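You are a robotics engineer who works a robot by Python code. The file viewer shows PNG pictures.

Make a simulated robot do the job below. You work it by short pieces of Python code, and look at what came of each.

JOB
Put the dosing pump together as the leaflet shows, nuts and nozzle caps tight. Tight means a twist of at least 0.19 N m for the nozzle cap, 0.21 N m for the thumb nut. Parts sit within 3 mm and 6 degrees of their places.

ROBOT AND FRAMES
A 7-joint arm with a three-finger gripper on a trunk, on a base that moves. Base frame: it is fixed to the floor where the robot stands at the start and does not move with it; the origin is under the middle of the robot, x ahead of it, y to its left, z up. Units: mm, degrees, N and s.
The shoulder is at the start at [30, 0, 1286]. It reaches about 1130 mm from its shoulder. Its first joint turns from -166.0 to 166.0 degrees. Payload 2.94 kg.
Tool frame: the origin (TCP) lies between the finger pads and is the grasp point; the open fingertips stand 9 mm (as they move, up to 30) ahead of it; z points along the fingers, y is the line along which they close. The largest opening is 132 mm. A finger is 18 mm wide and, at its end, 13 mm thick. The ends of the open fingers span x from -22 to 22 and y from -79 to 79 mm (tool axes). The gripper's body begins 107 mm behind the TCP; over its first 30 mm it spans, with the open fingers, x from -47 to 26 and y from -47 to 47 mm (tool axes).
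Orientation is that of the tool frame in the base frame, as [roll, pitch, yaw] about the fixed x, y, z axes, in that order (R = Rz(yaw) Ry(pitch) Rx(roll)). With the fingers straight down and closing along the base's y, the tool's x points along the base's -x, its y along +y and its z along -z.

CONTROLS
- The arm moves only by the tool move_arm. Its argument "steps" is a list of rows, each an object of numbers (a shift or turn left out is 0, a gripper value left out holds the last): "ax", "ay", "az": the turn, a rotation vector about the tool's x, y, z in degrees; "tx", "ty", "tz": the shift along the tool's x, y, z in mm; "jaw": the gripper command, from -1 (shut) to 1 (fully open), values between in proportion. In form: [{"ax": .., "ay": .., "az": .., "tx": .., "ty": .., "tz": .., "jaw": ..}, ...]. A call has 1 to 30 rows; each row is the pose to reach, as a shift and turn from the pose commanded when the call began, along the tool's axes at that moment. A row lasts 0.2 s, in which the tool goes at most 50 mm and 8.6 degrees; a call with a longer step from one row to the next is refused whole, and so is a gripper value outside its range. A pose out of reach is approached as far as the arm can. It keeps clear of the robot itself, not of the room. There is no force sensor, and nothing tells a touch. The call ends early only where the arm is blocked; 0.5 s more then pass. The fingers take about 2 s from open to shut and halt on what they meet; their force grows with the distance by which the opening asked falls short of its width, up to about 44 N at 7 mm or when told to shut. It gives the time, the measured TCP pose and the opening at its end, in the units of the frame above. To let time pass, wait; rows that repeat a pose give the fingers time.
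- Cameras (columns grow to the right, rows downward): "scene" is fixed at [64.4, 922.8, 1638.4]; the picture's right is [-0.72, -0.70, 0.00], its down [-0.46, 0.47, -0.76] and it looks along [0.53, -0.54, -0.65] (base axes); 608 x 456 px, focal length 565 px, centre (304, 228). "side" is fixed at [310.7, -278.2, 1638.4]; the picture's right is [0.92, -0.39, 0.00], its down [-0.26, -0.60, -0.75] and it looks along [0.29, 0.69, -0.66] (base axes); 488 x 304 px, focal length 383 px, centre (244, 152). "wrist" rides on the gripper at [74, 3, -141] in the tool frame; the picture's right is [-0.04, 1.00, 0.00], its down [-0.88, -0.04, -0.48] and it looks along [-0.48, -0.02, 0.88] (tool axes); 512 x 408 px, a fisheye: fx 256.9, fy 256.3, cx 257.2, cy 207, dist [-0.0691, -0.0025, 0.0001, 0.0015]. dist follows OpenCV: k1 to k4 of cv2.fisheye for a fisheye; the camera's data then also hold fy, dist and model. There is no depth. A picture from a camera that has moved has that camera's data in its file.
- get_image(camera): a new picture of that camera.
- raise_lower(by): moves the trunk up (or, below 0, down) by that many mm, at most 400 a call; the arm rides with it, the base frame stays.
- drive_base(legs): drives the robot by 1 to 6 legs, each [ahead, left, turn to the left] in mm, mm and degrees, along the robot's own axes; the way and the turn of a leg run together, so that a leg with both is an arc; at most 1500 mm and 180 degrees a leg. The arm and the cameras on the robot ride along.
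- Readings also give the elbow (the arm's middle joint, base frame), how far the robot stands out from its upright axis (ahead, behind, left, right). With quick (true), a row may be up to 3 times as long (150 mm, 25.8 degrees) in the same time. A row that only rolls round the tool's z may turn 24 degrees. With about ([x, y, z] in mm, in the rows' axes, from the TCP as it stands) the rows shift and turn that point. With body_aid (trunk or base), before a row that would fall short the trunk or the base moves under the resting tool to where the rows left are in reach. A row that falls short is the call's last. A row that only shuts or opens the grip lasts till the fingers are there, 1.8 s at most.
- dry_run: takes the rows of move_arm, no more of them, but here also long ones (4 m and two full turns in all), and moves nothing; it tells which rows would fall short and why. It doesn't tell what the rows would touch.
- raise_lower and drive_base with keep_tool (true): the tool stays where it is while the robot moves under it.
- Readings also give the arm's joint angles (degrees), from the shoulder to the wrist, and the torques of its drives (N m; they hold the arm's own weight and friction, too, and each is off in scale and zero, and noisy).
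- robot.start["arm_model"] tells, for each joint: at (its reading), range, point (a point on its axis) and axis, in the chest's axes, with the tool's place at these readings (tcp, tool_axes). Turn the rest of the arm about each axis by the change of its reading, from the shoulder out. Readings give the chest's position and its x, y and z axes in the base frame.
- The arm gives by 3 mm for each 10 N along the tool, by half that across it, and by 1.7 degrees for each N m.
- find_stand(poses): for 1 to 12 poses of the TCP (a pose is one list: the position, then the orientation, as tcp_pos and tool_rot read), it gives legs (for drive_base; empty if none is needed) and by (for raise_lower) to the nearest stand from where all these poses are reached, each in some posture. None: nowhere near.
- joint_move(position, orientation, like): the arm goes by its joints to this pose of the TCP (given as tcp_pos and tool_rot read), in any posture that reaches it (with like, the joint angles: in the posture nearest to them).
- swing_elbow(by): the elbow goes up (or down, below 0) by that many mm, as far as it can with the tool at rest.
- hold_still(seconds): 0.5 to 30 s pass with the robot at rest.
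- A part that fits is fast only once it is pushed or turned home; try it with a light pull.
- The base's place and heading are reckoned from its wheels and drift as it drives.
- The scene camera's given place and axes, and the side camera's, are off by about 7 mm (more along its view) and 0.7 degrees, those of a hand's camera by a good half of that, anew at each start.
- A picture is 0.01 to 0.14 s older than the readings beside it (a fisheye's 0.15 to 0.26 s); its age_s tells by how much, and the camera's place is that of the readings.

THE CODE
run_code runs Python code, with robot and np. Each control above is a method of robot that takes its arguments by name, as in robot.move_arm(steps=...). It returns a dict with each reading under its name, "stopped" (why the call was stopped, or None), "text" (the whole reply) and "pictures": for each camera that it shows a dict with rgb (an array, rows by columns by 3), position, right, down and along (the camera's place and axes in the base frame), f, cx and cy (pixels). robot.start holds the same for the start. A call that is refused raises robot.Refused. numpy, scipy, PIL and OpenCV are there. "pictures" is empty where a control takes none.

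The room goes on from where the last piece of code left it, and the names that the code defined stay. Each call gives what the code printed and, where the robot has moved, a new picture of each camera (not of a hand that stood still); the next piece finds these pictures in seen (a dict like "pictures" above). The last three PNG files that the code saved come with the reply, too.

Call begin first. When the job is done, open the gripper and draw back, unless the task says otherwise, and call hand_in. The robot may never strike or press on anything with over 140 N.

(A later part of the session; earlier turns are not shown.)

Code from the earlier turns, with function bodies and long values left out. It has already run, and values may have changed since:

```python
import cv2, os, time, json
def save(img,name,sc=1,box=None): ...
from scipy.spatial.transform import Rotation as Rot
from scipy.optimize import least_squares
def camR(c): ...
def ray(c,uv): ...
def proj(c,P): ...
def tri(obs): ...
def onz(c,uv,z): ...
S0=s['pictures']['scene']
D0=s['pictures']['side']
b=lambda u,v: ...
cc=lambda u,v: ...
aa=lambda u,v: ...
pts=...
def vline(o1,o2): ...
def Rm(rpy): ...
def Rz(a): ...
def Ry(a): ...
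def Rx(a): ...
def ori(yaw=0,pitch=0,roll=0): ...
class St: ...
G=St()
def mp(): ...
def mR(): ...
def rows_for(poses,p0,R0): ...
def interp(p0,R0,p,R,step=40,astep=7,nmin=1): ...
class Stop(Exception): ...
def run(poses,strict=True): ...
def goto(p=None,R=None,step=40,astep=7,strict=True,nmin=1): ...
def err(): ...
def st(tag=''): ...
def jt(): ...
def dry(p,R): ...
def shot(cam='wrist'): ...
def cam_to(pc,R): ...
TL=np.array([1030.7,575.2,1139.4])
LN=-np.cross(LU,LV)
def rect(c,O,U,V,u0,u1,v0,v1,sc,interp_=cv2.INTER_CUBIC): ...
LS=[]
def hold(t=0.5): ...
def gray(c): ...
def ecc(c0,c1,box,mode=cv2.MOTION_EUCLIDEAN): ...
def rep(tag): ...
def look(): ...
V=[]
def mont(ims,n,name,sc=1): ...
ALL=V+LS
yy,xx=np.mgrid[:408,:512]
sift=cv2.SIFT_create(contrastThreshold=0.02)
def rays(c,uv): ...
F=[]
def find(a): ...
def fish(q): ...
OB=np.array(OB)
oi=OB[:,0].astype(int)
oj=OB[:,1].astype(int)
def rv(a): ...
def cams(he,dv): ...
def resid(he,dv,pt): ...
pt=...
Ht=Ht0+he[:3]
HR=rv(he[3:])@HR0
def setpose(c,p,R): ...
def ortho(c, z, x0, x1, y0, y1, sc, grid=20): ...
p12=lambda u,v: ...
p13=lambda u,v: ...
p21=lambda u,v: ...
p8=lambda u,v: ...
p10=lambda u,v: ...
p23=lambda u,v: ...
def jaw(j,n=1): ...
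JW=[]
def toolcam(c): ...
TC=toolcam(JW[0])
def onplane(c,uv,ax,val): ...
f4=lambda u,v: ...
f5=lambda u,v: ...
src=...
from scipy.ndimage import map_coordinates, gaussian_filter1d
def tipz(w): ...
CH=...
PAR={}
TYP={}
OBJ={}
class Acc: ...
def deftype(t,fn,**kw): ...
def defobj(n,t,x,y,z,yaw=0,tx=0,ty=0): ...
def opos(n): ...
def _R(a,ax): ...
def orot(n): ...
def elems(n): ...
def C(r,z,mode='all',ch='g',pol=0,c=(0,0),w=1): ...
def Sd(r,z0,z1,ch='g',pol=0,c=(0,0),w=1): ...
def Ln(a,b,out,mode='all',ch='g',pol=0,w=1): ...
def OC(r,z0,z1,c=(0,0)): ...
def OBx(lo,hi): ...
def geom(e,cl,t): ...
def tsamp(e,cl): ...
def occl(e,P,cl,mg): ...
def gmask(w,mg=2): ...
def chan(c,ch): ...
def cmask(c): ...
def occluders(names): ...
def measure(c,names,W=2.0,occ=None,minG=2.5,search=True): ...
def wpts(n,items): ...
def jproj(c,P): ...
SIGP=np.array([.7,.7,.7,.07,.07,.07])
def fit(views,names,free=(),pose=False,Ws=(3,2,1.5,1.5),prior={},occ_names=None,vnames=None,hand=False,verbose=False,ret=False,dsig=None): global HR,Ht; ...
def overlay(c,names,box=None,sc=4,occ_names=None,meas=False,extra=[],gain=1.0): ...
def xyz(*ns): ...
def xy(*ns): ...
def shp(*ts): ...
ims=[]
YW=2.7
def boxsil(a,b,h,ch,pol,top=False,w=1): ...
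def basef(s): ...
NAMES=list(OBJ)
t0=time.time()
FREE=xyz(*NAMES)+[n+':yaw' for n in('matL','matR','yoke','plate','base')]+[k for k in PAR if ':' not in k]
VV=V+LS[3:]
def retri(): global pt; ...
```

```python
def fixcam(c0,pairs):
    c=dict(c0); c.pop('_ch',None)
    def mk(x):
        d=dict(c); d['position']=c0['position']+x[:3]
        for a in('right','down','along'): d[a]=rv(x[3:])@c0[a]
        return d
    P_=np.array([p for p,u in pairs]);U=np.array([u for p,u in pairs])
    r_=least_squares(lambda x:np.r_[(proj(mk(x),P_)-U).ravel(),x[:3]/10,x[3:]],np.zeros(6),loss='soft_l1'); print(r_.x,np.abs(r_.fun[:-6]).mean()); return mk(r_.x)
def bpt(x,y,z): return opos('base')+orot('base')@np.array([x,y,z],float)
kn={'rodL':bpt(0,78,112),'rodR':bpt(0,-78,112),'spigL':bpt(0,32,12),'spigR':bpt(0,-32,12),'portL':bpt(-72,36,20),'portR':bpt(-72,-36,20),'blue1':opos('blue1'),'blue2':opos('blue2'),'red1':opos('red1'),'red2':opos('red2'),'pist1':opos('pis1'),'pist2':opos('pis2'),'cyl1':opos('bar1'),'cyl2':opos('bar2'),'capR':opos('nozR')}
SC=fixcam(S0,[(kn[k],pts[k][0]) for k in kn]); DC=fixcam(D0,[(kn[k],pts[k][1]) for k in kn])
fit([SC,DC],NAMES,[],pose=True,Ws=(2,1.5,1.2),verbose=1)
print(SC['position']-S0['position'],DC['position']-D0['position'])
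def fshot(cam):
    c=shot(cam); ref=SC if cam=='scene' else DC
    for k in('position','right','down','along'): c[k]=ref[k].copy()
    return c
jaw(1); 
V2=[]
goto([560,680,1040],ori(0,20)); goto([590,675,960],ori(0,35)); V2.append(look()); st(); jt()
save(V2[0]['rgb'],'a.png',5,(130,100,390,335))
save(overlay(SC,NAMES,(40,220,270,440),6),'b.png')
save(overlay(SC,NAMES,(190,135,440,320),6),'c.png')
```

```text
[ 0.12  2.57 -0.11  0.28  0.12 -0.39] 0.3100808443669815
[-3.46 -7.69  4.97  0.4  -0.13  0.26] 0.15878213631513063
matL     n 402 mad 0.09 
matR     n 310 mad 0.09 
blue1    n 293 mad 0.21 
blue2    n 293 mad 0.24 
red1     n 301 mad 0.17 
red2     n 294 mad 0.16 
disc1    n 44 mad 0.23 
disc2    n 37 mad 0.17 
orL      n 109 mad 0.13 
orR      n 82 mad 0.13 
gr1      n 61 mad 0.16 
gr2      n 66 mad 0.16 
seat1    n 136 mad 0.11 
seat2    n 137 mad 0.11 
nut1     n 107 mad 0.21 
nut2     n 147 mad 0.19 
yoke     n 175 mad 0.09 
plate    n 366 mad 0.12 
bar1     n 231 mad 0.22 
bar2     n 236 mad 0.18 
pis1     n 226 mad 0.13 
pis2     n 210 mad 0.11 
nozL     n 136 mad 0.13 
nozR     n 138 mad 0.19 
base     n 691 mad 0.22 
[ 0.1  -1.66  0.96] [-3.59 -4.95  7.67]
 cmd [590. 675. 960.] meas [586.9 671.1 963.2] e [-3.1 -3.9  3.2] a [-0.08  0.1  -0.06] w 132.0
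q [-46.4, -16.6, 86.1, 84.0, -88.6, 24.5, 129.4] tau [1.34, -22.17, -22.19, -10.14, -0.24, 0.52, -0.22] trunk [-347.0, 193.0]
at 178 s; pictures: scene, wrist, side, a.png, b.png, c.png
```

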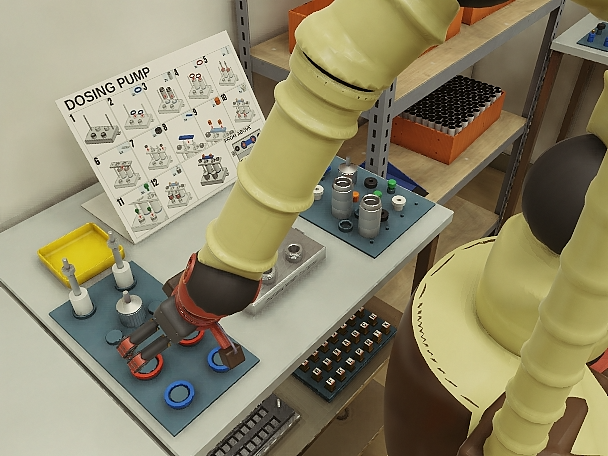

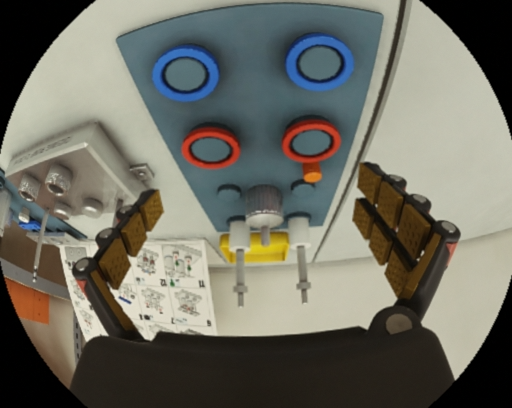

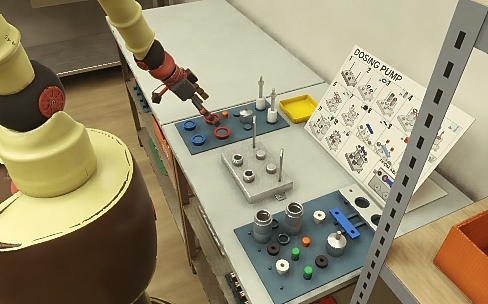

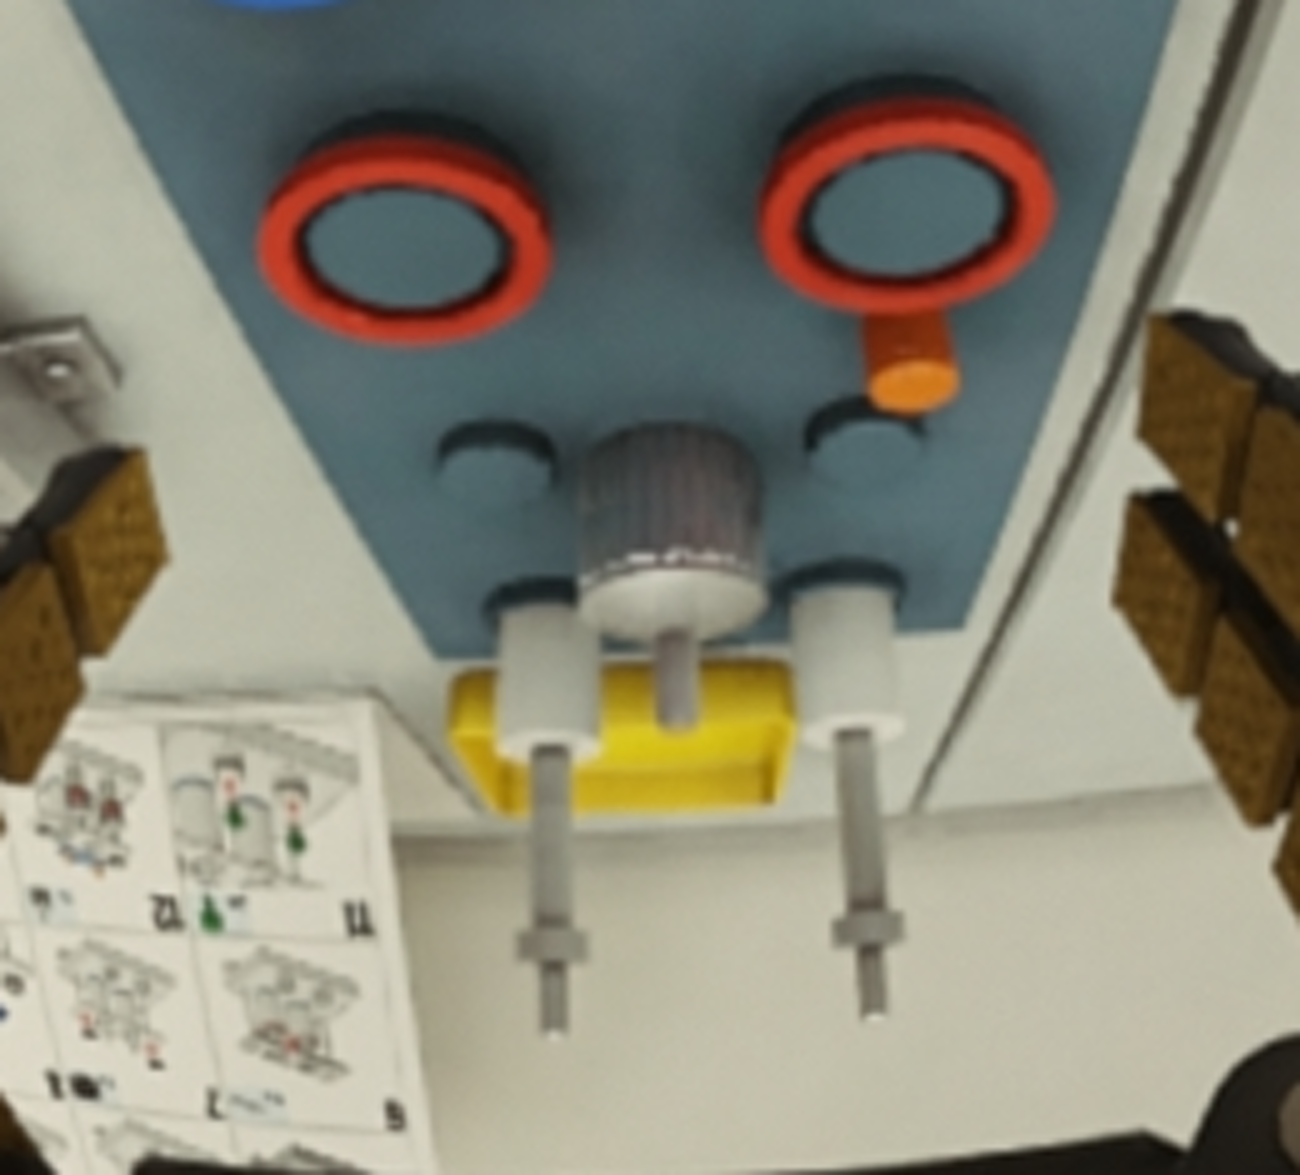

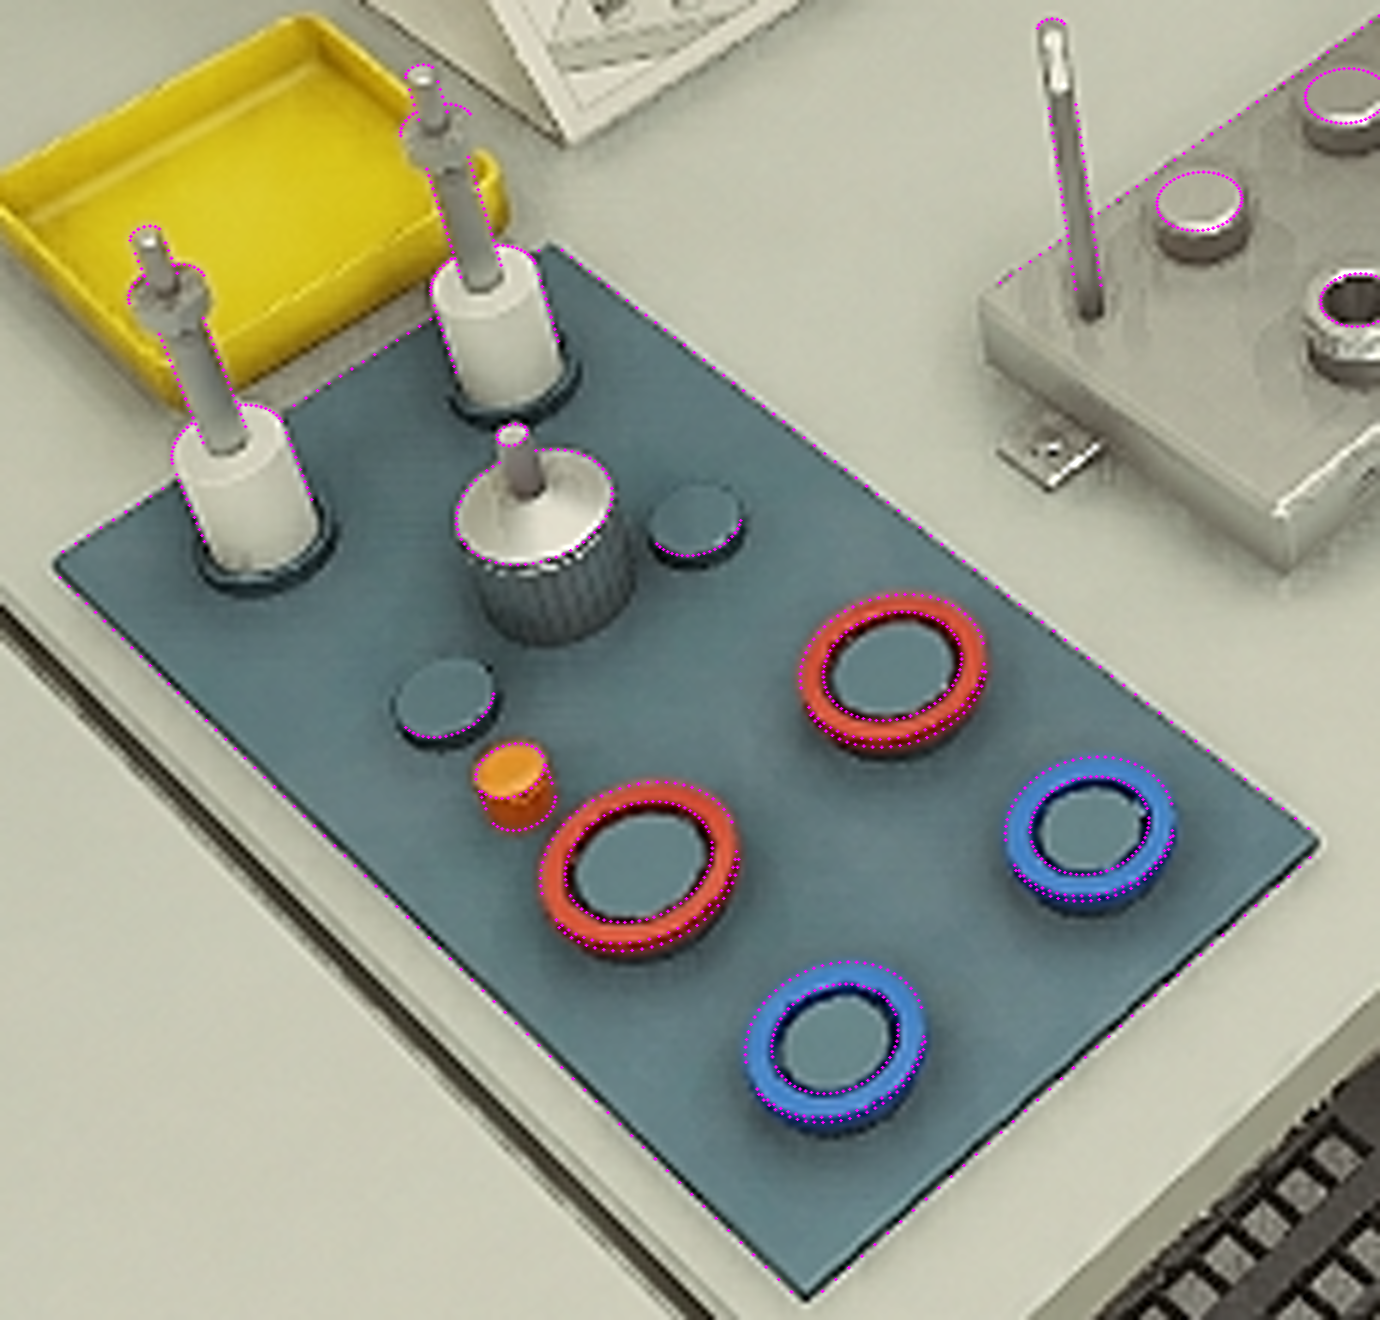

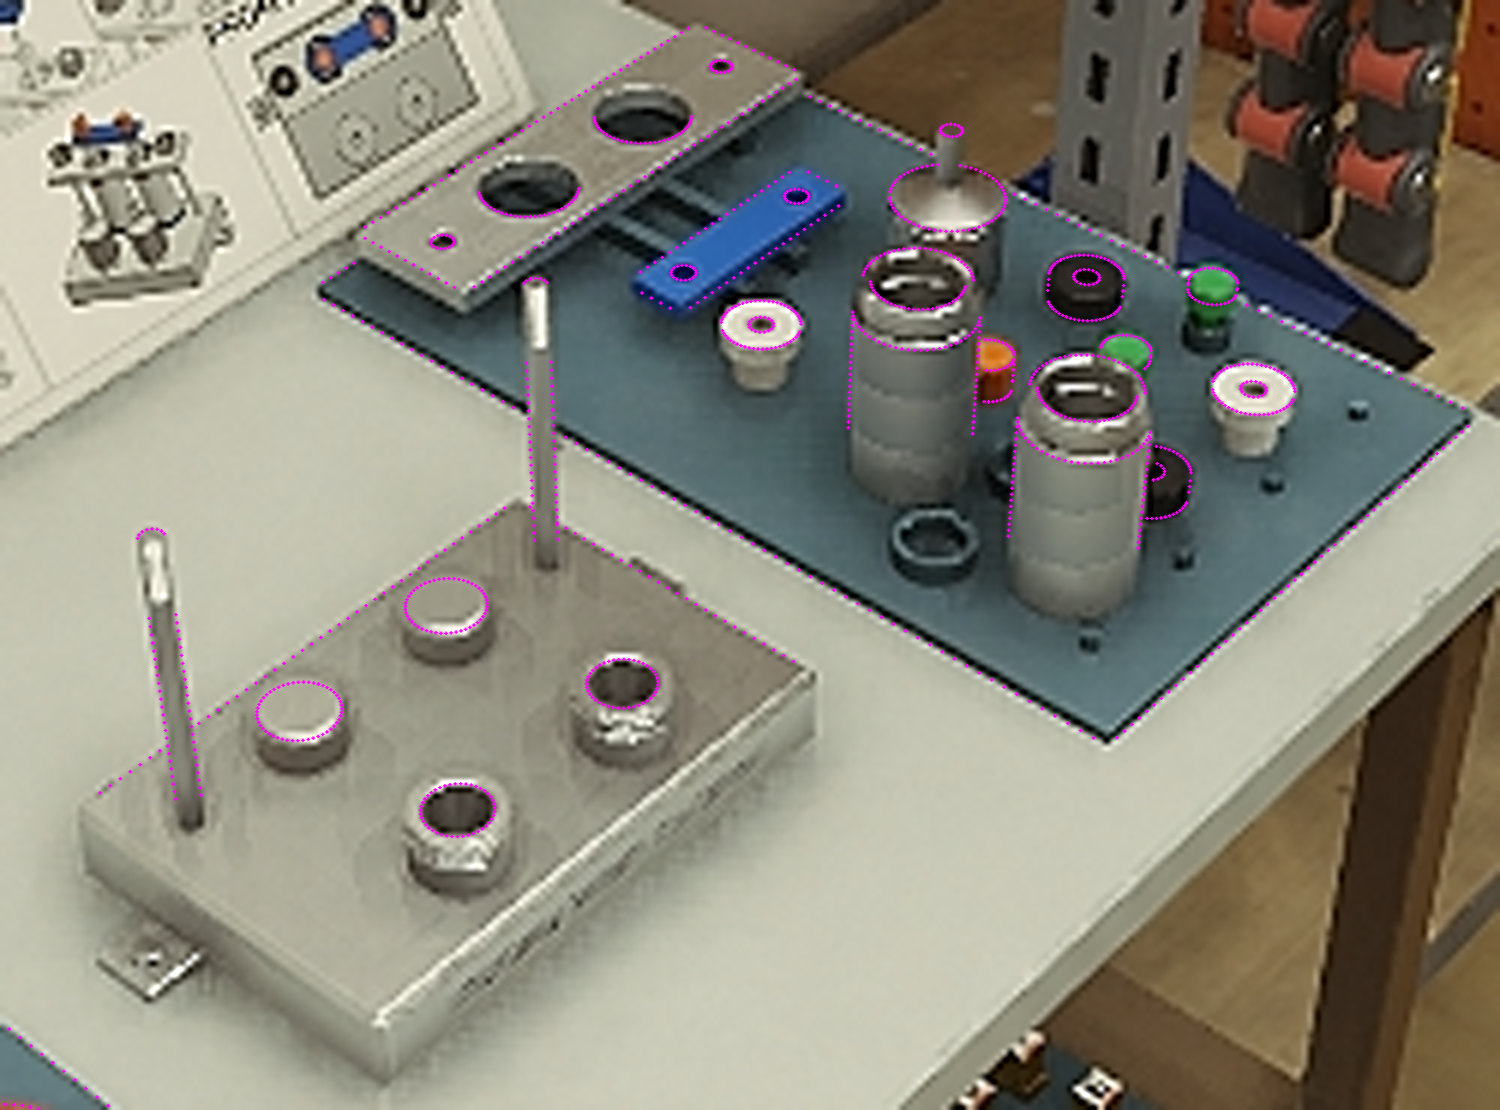

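```python
goto([560,680,1040],ori(0,20)); goto([600,660,1060],ori(0,0)); st(); jt()
def zat(c,uv,axy,r,side=1):
    "height where the pixel's ray meets the vertical cylinder (side=1 near wall, -1 far wall)"
    o,d=ray(c,uv); q=o[:2]-np.array(axy[:2]); a=d[:2]@d[:2]; b_=q@d[:2]; disc=max(b_*b_-a*(q@q-r*r),0); t=(-b_-side*np.sqrt(disc))/a; return round(o[2]+t*d[2],1)
sc_=lambda u,v:(190+u/6-.42,135+v/6-.42); sb_=lambda u,v:(40+u/6-.42,220+v/6-.42); v2=lambda u,v:(130+u/5-.4,100+v/5-.4)
print('rod foot',zat(SC,sc_(191,831),bpt(0,78,0),4),zat(SC,sc_(547,572),bpt(0,-78,0),4),'thread start',zat(SC,sc_(160,602),bpt(0,78,0),4),zat(SC,sc_(540,350),bpt(0,-78,0),4),'top',zat(SC,sc_(151,531),bpt(0,78,0),3.5,-1),zat(SC,sc_(535,279),bpt(0,-78,0),3.5,-1))
print('spig foot',zat(SC,sc_(305,772),bpt(0,32,0),14.8),zat(SC,sc_(451,664),bpt(0,-32,0),14.8),'port foot',zat(SC,sc_(462,895),bpt(-72,36,0),15.5))
print('barrel foot',zat(SC,sc_(1075,617),opos('bar1'),21.3),zat(SC,sc_(912,502),opos('bar2'),21.3))
print('seat flange low',zat(SC,sc_(761,366),opos('seat2'),14.2),zat(SC,sc_(1252,430),opos('seat1'),14.2),'foot',zat(SC,sc_(759,390),opos('seat2'),10),zat(SC,sc_(1250,457),opos('seat1'),10))
print('poppet head low',zat(SC,sc_(1210,322),opos('gr2'),8.7),'holder foot',zat(SC,sc_(1206,352),opos('gr2'),8.5))
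print('nut low',zat(SC,sc_(1083,323),opos('nut2'),13.7))
print('noz foot',zat(SC,sb_(553,645),opos('nozL'),21.2),'orange foot',zat(SC,sb_(518,831),opos('orL'),9))
c=V2[0]; setpose(c,c['tp'],c['tR']); fit([c],NAMES,[],pose=True,Ws=(2.5,1.5,1.2)); print(c['P']-c['tp'])
p1=opos('pis1')
print('piston: head top',zat(c,v2(550,730),p1,15.2),'collar',zat(c,v2(553,926),p1,10),zat(c,v2(553,960),p1,10),'tip',zat(c,v2(554,1034),p1,4),'holder',zat(c,v2(545,577),p1,19),zat(c,v2(545,602),p1,15.2))
print('noz',zat(c,v2(670,422),opos('nozL'),21.2),zat(c,v2(673,568),opos('nozL'),21.2),zat(c,v2(677,630),opos('nozL'),4),zat(c,v2(679,730),opos('nozL'),4,-1))
save(overlay(c,['blue1','blue2','red1','red2','orL','pis1'],(140,20,370,190),6),'a.png')
save(DC['rgb'],'b.png',9,(235,190,375,295))
save(V[8]['rgb'],'c.png',8,(0,40,140,260))
```

```text
cmd [ 600.  660. 1060.] meas [ 599.8  656.5 1063. ] e [-0.2 -3.5  3. ] a [-0.1  0.2  0. ] w 132.0
q [-31.4, 17.5, 18.8, 109.5, -0.2, 34.1, 31.8] tau [1.04, -31.55, -19.26, -10.03, 0.23, -0.08, -0.28] trunk [-347.0, 193.0]
rod foot 910.3 910.2 thread start 1002.4 1001.2 top 1022.4 1022.8
spig foot 911.4 911.5 port foot 911.6
barrel foot 888.7 888.8
seat flange low 900.9 902.1 foot 886.8 886.6
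poppet head low 902.1 holder foot 888.3
nut low 890.3
noz foot 887.6 orange foot 887.1
[ 0.25  0.19 -0.19]
piston: head top 929.8 collar 983.2 992.5 tip 1012.3 holder 885.9 891.9
noz 886.6 922.7 929.7 950.4
at 181 s; pictures: scene, wrist, side, a.png, b.png, c.png
```

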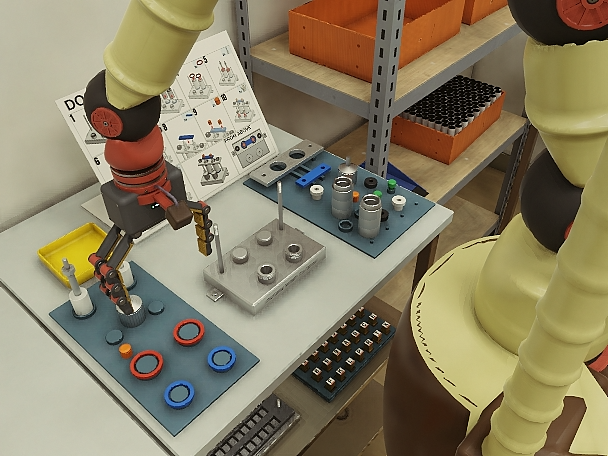

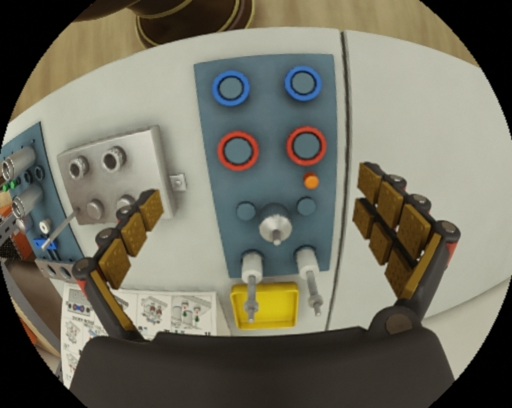

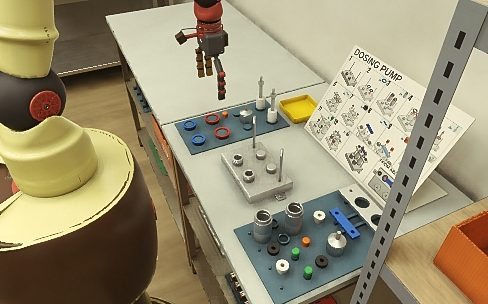

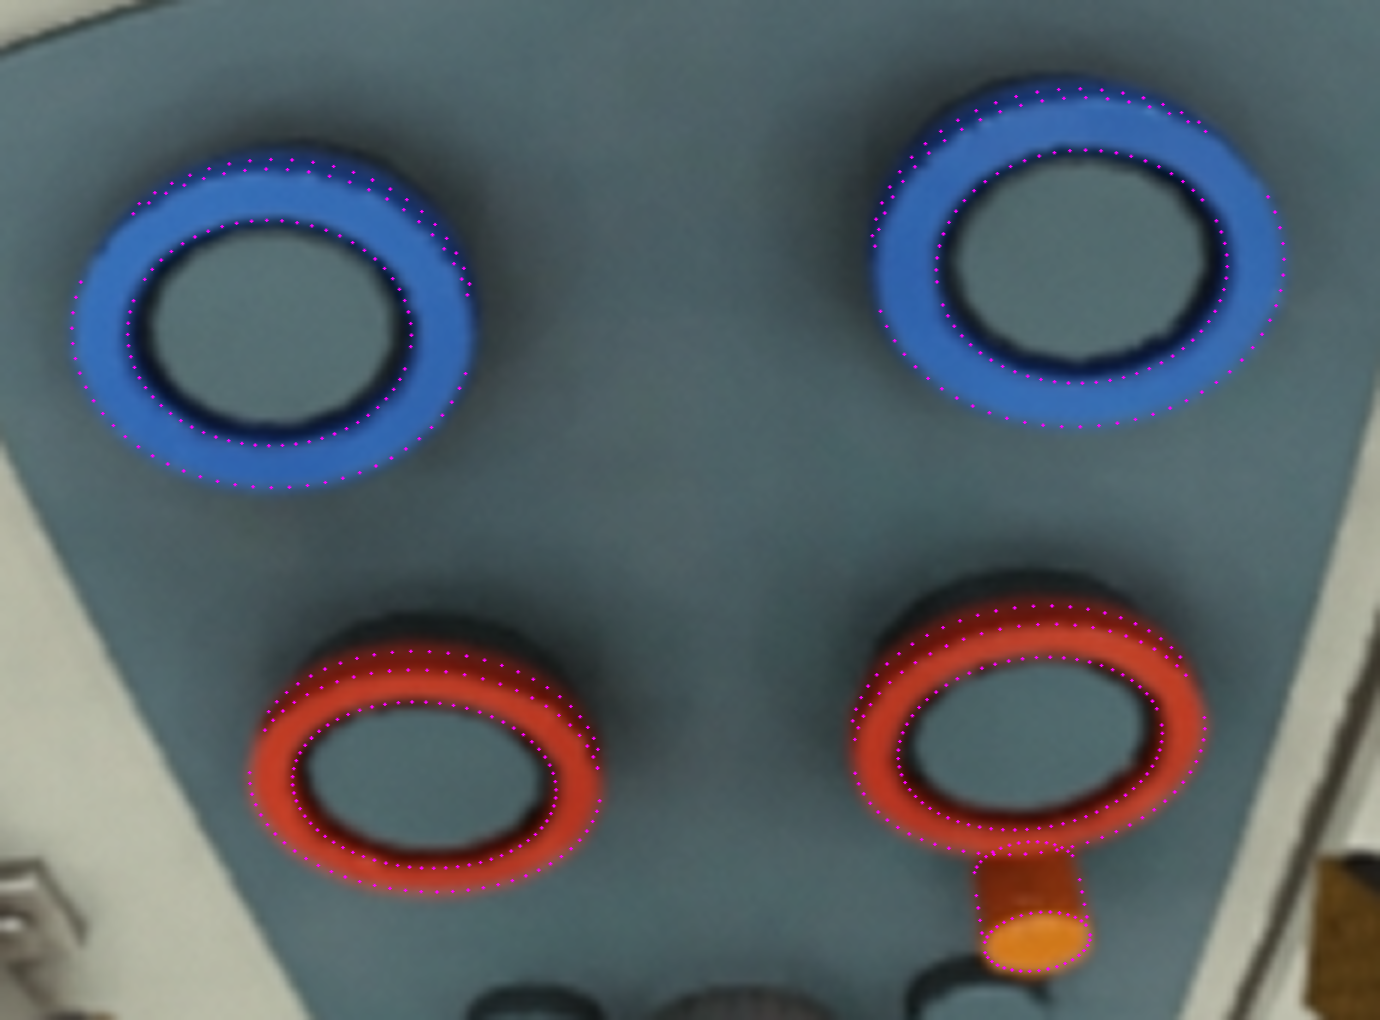

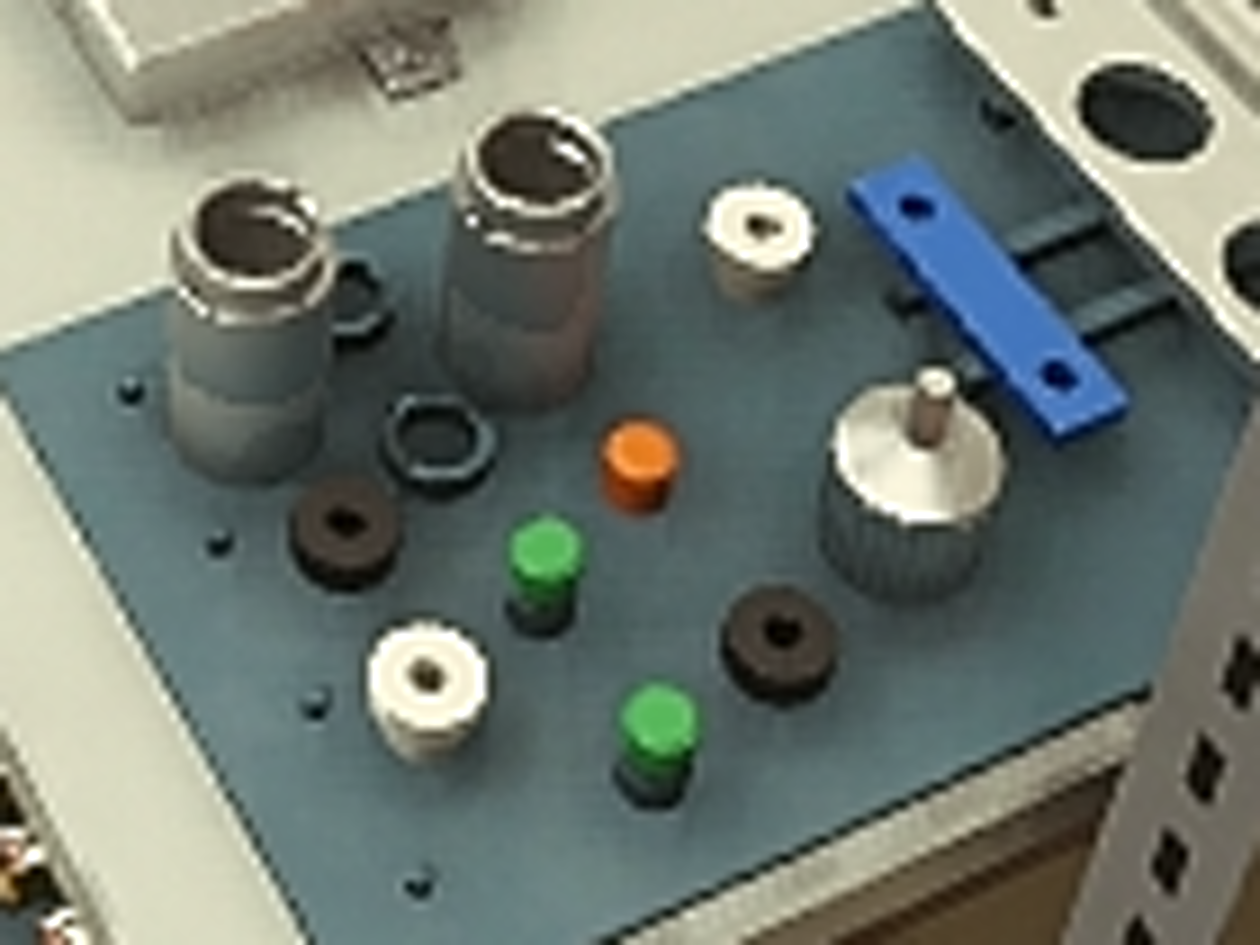

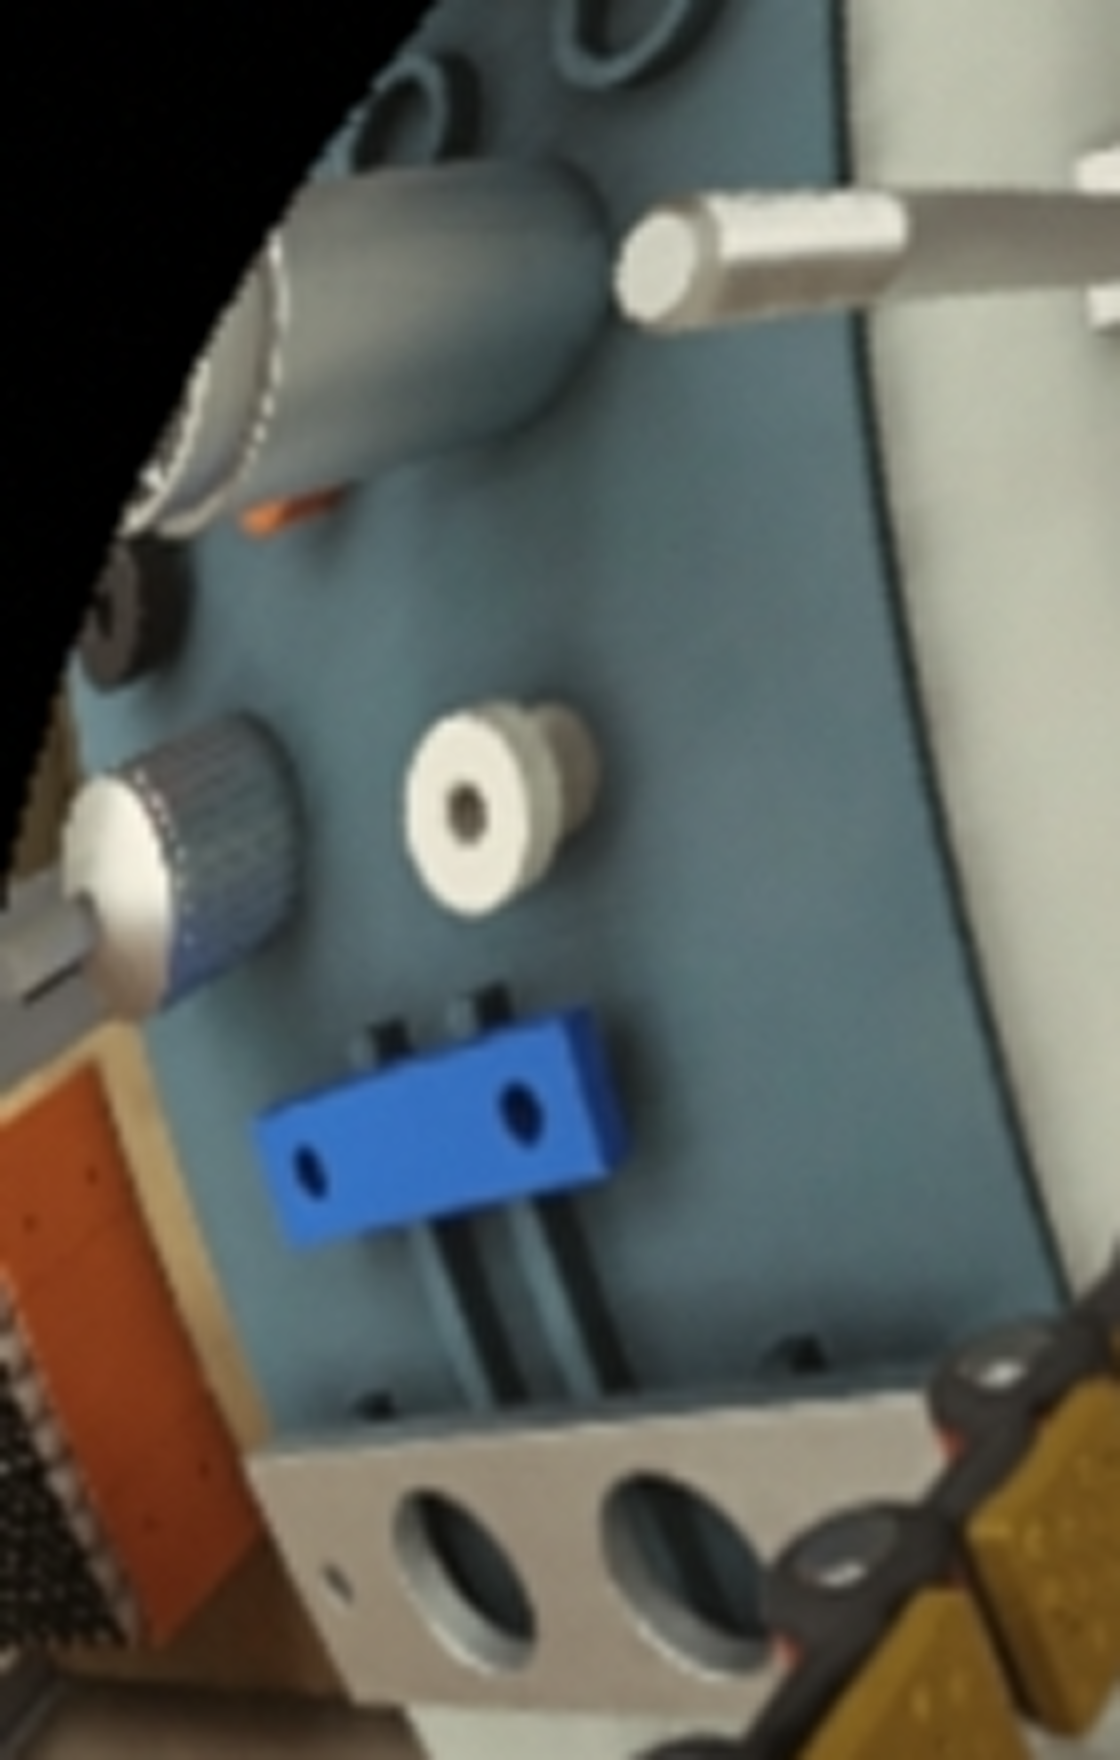

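```python
PAR['blue.h']=5;PAR['red.h']=5;PAR['green.h']=11;PAR['yoke.h']=6;PAR['nut.h']=12;PAR['barrel.h']=82;PAR['noz.h']=67
TYP['blue']=lambda s:[C(s.ro,0,'far','b',1),C(s.ri,0,'near','b',-1),C(s.ro,0,'near','B',1,w=.5),C(s.ri,0,'far','B',-1,w=.5),OC(s.ro,-s.h,-1.5)]
TYP['red']=lambda s:[C(s.ro,0,'far','r',1),C(s.ri,0,'near','r',-1),C(s.ro,0,'near','R',1,w=.5),C(s.ri,0,'far','R',-1,w=.5),OC(s.ro,-s.h,-1.5)]
TYP['green']=lambda s:[C(s.r,0,'far','gr',1),Sd(s.r,-s.h+1,-1,'gr',1),C(s.r,0,'near','Gr',1,w=.5),OC(s.r,-s.h,0),OC(4,-28,-s.h-2)]
# table edges
for uv in [(150,95),(250,79),(400,86)]: print(onz(V[10],uv,881))
print(onz(V[23],(87,155),881),onz(V[21],(127,24),881), onz(V[13],(359,60),881),onz(V[13],(357,200),881), onz(V[13],(337,325),881))
# leaflet landmarks
e,good=retri()
lp=pt[good&(pt[:,0]>885)&(pt[:,2]>885)&(pt[:,1]>150)&(pt[:,1]<585)]
dd=(lp-TL)@LN; sel=np.abs(dd-np.median(dd))<8; ctr=lp[sel].mean(0); nrm=np.linalg.svd(lp[sel]-ctr)[2][2]
for k in range(3):
    sel=np.abs((lp-ctr)@nrm)<1.2; ctr=lp[sel].mean(0); nrm=np.linalg.svd(lp[sel]-ctr)[2][2]
nrm*=np.sign(nrm[2]); print('leaflet',ctr,nrm,sel.sum(),((lp[sel]-ctr)@nrm).std(),np.degrees(np.arctan2(-nrm[1],-nrm[0])),np.degrees(np.arcsin(nrm[2])))
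LC,LNn=ctr,nrm
LM=[j for j in range(len(pt)) if good[j] and abs((pt[j]-LC)@LNn)<1.0 and pt[j][2]>885 and 150<pt[j][1]<585]
DBP=[];DBD=[]
for j in LM:
    for k in np.where((oj==j)&(e<.6))[0]:
        i=oi[k]; kk=np.argmin(np.abs(F[i][0]-OB[k,2:]).sum(1)); 
        for kk in np.where(np.abs(F[i][0]-OB[k,2:]).sum(1)<1e-4)[0]: DBP.append(j); DBD.append(F[i][1][kk])
DBP=np.array(DBP);DBD=np.array(DBD); print(len(LM),len(DBP))
```

```text
[468.07 257.78 881.  ]
[462.76 418.05 881.  ]
[456.98 671.65 881.  ]
[485.6   47.02 881.  ] [483.94  45.5  881.  ] [587.17 777.78 881.  ] [754.14 784.13 881.  ] [1016.89  799.58  881.  ]
leaflet [929.35 379.26 963.76] [-0.87 -0.05  0.5 ] 592 0.4995065206571239 3.2630951330751023 29.87549510384987
564 4678
at 181 s; pictures: none, as the robot has not moved
```

```python
deftype('tab',lambda s:[Ln((0,20,0),(0,720,0),(-1,0,0),'far','B',1),Ln((120,s.w,0),(500,s.w,0),(0,1,0),'all','g',1,.7),Ln((5,s.w,0),(120,s.w,0),(0,1,0),'all','g',1,.7)],w=731)
defobj('table','tab',484.5,45.5,881,2.6)
deftype('tray',lambda s:[OBx((-50,-70,-25),(50,70,0))]); defobj('tray','tray',905,690,906,YW)
NAMES=list(OBJ); VV=ALL+V2
fit(V+V2,['table'],['table:x','table:z','table:yaw','tab.w'],Ws=(4,3,2,1.5),verbose=2,occ_names=NAMES)
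FREE=[k for k in xyz(*NAMES) if k not in('table:y',) and not k.startswith('tray')]+[n+':yaw' for n in('matL','matR','yoke','plate','base','table')]+[k for k in PAR if ':' not in k and k not in('base.hs','disc.h','barrel.h','piston.h','noz.h','blue.h','red.h','green.h','plate.h')]
for rep_ in range(2):
    sd,stt=fit(VV,NAMES,FREE,pose=True,Ws=(1.5,),verbose=1*(rep_==1)); retri()
print('pose-read mean/std',np.mean([v['P']-v['tp'] for v in VV],0),np.std([v['P']-v['tp'] for v in VV],0))
PAR0=dict(PAR)
src2=r'''
def siftpts(c,rad=3.5):
    UV=proj(c,pt[DBP]); mk=cv2.erode(cmask(c),np.ones((7,7),np.uint8))
    vis=(UV[:,0]>3)&(UV[:,0]<508)&(UV[:,1]>3)&(UV[:,1]<404)&((pt[DBP]-c['position'])@c['along']>0)
    if vis.sum()<5: return (np.zeros((0,3)),np.zeros((0,2)))
    kp,de=sift.detectAndCompute(cv2.cvtColor(c['rgb'],cv2.COLOR_RGB2GRAY),mk)
    if de is None: return (np.zeros((0,3)),np.zeros((0,2)))
    uv=np.array([k.pt for k in kp])-.25; de=np.sqrt(de/de.sum(1,keepdims=True))
    D=2-2*de@DBD[vis].T; D[np.linalg.norm(uv[:,None]-UV[vis][None],axis=2)>rad]=9
    j=D.argmin(1); ok=np.where(D.min(1)<0.1)[0]; out={}
    for k in ok[np.argsort(-D.min(1)[ok])]: out[DBP[vis][j[k]]]=uv[k]
    return (pt[list(out)].reshape(-1,3),np.array(list(out.values())).reshape(-1,2))
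HELD=dict(n=None)   # n, p (tool frame), R (tool frame)
def held_to_world(c):
    n=HELD['n']
    if n is None: return
    setobj(n,c['P']+c['R']@HELD['p'],c['R']@HELD['R'])
def setobj(n,p,R):
    a=Rot.from_matrix(R).as_euler('XYZ',degrees=True)
    for k,v in zip(('x','y','z','tx','ty','yaw'),(*p,*a)): PAR[n+':'+k]=float(v)
SKIP=set(); HIST=[]
def loc(wait=0.8,skip=(),verbose=False):
    if wait: hold(wait)
    c=shot(); setpose(c,c['tp'],c['tR']); c['pts']=siftpts(c); held_to_world(c)
    nm=[n for n in OBJ if n!=HELD['n'] and n not in SKIP and n not in skip]
    sd,stt=fit([c],nm,[],pose=True,Ws=(2.5,1.5,1.2),occ_names=list(OBJ)); c['sd']=sd; held_to_world(c)
    c['tau']=G.last['joint torques']; c['q']=G.last['joint angles']
    if verbose: print('loc',c['P'],'cmd-off',c['P']-G.p,'read-off',c['P']-c['tp'],'ang',Rot.from_matrix(c['R']@G.R.T).as_rotvec(degrees=True),'sd',sd[:3],'pts',len(c['pts'][0]))
    G.c=c; HIST.append(c); del HIST[:-60]
    return c
'''
exec(src2)
goto([673,467,1080],ori(0)); goto([672,467,1070],ori(YW+90)); jaw(-0.2); jt()
t0=time.time(); c=loc(verbose=True); print(time.time()-t0)
for d in [(0,0,0),(1,0,0),(1,0,0),(-1,0,0),(-1,0,0),(0,1,0),(0,1,0),(0,-1,0),(0,-1,0),(0,0,-1),(0,0,-1),(0,0,-3),(0,0,-3),(0,0,3),(0,0,3),(.4,0,0),(.4,0,0),(.4,0,0),(0,.4,0),(0,.4,0),(0,.4,0)]:
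    goto(G.p+d); c2=loc(); print(d,'moved',c2['P']-c['P'],'off',c2['P']-G.p,'rd',c2['P']-c2['tp'],Rot.from_matrix(c2['R']@G.R.T).as_rotvec(degrees=True)); c=c2
save(overlay(c,[n for n in OBJ],None,3),'a.png')
```

```text
table   x=478.61(0.09) z=876.76(0.14) yaw=2.59(0.01) n 1671 mad 0.14 [0:602 -0.01 0.15] [1:790 +0.05 0.14] [2:279 -0.02 0.11]
tab.w=725.73(0.09)
matL    x=663.00(0.05) y=677.69(0.06) z=884.04(0.12) yaw=2.60(0.01) n 3060 mad 0.10 
matR    x=696.18(0.05) y=170.84(0.05) z=883.70(0.15) yaw=2.56(0.01) n 2845 mad 0.09 
blue1   x=532.39(0.06) y=629.35(0.06) z=900.58(0.11) n 1571 mad 0.11 
blue2   x=528.44(0.07) y=714.22(0.08) z=900.57(0.13) n 1409 mad 0.14 
red1    x=612.21(0.05) y=632.95(0.06) z=900.50(0.10) n 1941 mad 0.12 
red2    x=608.32(0.06) y=717.89(0.08) z=900.39(0.11) n 1683 mad 0.12 
disc1   x=701.96(0.13) y=636.80(0.12) z=892.24(0.27) n 307 mad 0.13 
disc2   x=697.85(0.24) y=722.03(0.18) z=892.22(0.28) n 191 mad 0.17 
orL     x=656.61(0.08) y=725.48(0.10) z=901.68(0.17) n 758 mad 0.12 
orR     x=651.19(0.09) y=164.63(0.10) z=902.06(0.28) n 277 mad 0.12 
gr1     x=609.36(0.09) y=141.22(0.13) z=913.39(0.23) n 490 mad 0.16 
gr2     x=611.84(0.10) y=88.23(0.16) z=913.20(0.26) n 432 mad 0.15 
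seat1   x=567.06(0.08) y=123.00(0.13) z=908.87(0.22) n 633 mad 0.12 
seat2   x=715.91(0.06) y=213.87(0.06) z=908.58(0.12) n 1215 mad 0.14 
nut1    x=570.48(0.11) y=175.03(0.14) z=901.22(0.33) n 348 mad 0.21 
nut2    x=656.32(0.09) y=103.46(0.15) z=901.03(0.24) n 993 mad 0.21 
yoke    x=763.31(0.04) y=174.12(0.06) z=903.90(0.11) yaw=2.59(0.06) n 1644 mad 0.14 
plate   x=841.00(0.04) y=177.56(0.05) z=905.74(0.07) yaw=2.56(0.02) n 4193 mad 0.16 
bar1    x=564.95(0.06) y=223.72(0.07) z=967.09(0.14) n 1106 mad 0.18 
bar2    x=642.47(0.05) y=216.94(0.06) z=967.11(0.11) n 1688 mad 0.17 
pis1    x=791.96(0.06) y=641.06(0.07) z=1012.35(0.28) n 1664 mad 0.18 
pis2    x=788.22(0.09) y=726.11(0.09) z=1011.64(0.30) n 1403 mad 0.17 
nozL    x=713.08(0.07) y=676.56(0.07) z=951.76(0.21) n 1215 mad 0.12 
nozR    x=706.16(0.07) y=124.89(0.10) z=952.37(0.23) n 1049 mad 0.15 
base    x=673.27(0.03) y=435.64(0.03) z=911.01(0.09) yaw=2.63(0.01) n 7075 mad 0.24 
table   x=478.57(0.12) z=876.68(0.17) yaw=2.59(0.01) n 1675 mad 0.12 
mL.a=172.57(0.06) mL.b=87.54(0.05) mL.h=2.89(0.16) mR.a=182.80(0.07) mR.b=110.36(0.07) mR.h=2.31(0.20) blue.ro=21.97(0.03) blue.ri=15.54(0.03) red.ro=25.03(0.03) red.ri=18.77(0.03) disc.r=12.92(0.13) orange.r=8.91(0.04) orange.h=14.24(0.40) green.r=8.76(0.05) seat.r=14.23(0.04) seat.ri=4.41(0.05) nut.r=13.67(0.08) nut.ri=4.75(0.06) nut.h=9.95(0.87) yoke.a=12.14(0.04) yoke.b=47.13(0.07) yoke.h=5.03(0.19) yoke.ri=4.64(0.04) yoke.d=32.04(0.05) plate.a=28.15(0.02) plate.b=95.33(0.05) plate.ri=18.89(0.03) plate.d=32.04(0.04) plate.rs=4.33(0.04) plate.e=78.11(0.07) barrel.rn=18.40(0.04) barrel.ri=15.90(0.04) barrel.r=21.41(0.06) barrel.hn=12.66(0.21) piston.r=15.25(0.04) piston.zh=81.77(0.29) piston.rr=5.83(0.05) piston.zc=20.33(0.41) piston.rc=9.94(0.20) piston.rt=3.90(0.09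) noz.r=21.17(0.04) noz.zs=29.30(0.20) noz.rt=4.02(0.08) base.xn=97.11(0.09) base.xf=29.26(0.07) base.b=94.49(0.07) base.rs=12.94(0.02) base.d=31.99(0.03) base.rp=10.83(0.03) base.hp=20.10(0.11) base.xp=71.87(0.05) base.dp=35.83(0.04) base.rr=3.79(0.02) base.hr=111.95(0.22) base.e=77.92(0.04) tab.w=725.77(0.12)
pose-read mean/std [-0.02  0.   -0.13] [0.84 0.61 0.61]
q [-8.0, 16.4, 20.4, 108.1, -0.3, 35.1, -84.1] tau [0.83, -30.32, -19.6, -10.77, 0.01, 0.02, -0.19] trunk [-352.0, 188.0]
loc [ 671.01  464.44 1071.73] cmd-off [-0.99 -2.56  1.73] read-off [0.81 0.24 0.13] ang [-0.3   0.24 -0.06] sd [0.1  0.1  0.08] pts 155
6.585139989852905
(0, 0, 0) moved [0.01 0.04 0.02] off [-0.98 -2.52  1.75] rd [0.82 0.28 0.15] [-0.31  0.25 -0.06]
(1, 0, 0) moved [-0.01  0.01  0.  ] off [-2.   -2.51  1.75] rd [0.8  0.29 0.15] [-0.31  0.25 -0.05]
(1, 0, 0) moved [ 1.35 -0.33  0.44] off [-1.64 -2.84  2.19] rd [ 1.16  0.56 -0.31] [-0.32  0.28 -0.05]
(-1, 0, 0) moved [-1.36 -0.02 -0.4 ] off [-2.01 -2.86  1.79] rd [0.09 1.14 1.09] [-0.3   0.26 -0.05]
(-1, 0, 0) moved [-0.91  0.55  0.36] off [-1.92 -2.31  2.14] rd [0.68 0.19 0.44] [-0.32  0.26 -0.07]
(0, 1, 0) moved [0.53 0.38 0.43] off [-1.39 -2.93  2.57] rd [0.81 0.27 0.47] [-0.32  0.28 -0.07]
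(0, 1, 0) moved [-0.35  1.09 -0.61] off [-1.74 -2.84  1.97] rd [2.36 0.26 0.67] [-0.32  0.27 -0.07]
(0, -1, 0) moved [-0.6  -0.64  0.68] off [-2.34 -2.48  2.64] rd [1.86 0.72 0.34] [-0.3   0.23 -0.07]
(0, -1, 0) moved [ 0.29 -1.38 -0.31] off [-2.06 -2.86  2.33] rd [0.44 0.04 0.83] [-0.3   0.25 -0.06]
(0, 0, -1) moved [-0.34 -0.25 -0.52] off [-2.4  -3.1   2.81] rd [ 1.8  -0.2  -0.69] [-0.32  0.25 -0.06]
(0, 0, -1) moved [ 0.49  0.36 -0.59] off [-1.92 -2.75  3.22] rd [ 2.18  1.45 -0.38] [-0.31  0.26 -0.07]
(0, 0, -3) moved [ 0.73  0.36 -2.73] off [-1.18 -2.39  3.49] rd [0.02 0.01 0.99] [-0.3   0.29 -0.06]
(0, 0, -3) moved [ 0.17 -0.17 -2.77] off [-1.01 -2.57  3.72] rd [ 0.69 -0.07 -0.38] [-0.31  0.27 -0.06]
(0, 0, 3) moved [ 0.03 -0.    2.94] off [-0.98 -2.57  3.66] rd [ 1.42  0.33 -0.34] [-0.31  0.26 -0.07]
(0, 0, 3) moved [-1.59 -0.36  2.42] off [-2.56 -2.93  3.08] rd [-0.26  0.47 -0.02] [-0.3   0.28 -0.05]
(0.4, 0, 0) moved [ 1.26 -0.26  0.31] off [-1.71 -3.19  3.39] rd [0.79 0.61 0.29] [-0.31  0.28 -0.06]
(0.4, 0, 0) moved [ 0.33  0.34 -0.54] off [-1.78 -2.85  2.85] rd [ 0.52  0.15 -0.05] [-0.31  0.27 -0.05]
(0.4, 0, 0) moved [-0.01  0.01 -0.01] off [-2.19 -2.84  2.84] rd [ 0.51  0.26 -0.06] [-0.31  0.27 -0.05]
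(0, 0.4, 0) moved [0.03 0.   0.  ] off [-2.17 -3.24  2.84] rd [ 0.53  0.26 -0.06] [-0.31  0.27 -0.05]
(0, 0.4, 0) moved [ 0.07  0.77 -0.57] off [-2.09 -2.87  2.27] rd [ 1.51  0.33 -0.83] [-0.29  0.22 -0.05]
(0, 0.4, 0) moved [ 0.09 -0.05 -0.08] off [-2.   -3.32  2.19] rd [ 1.7   0.28 -0.91] [-0.28  0.21 -0.05]
at 216 s; pictures: scene, wrist, side, a.png
```

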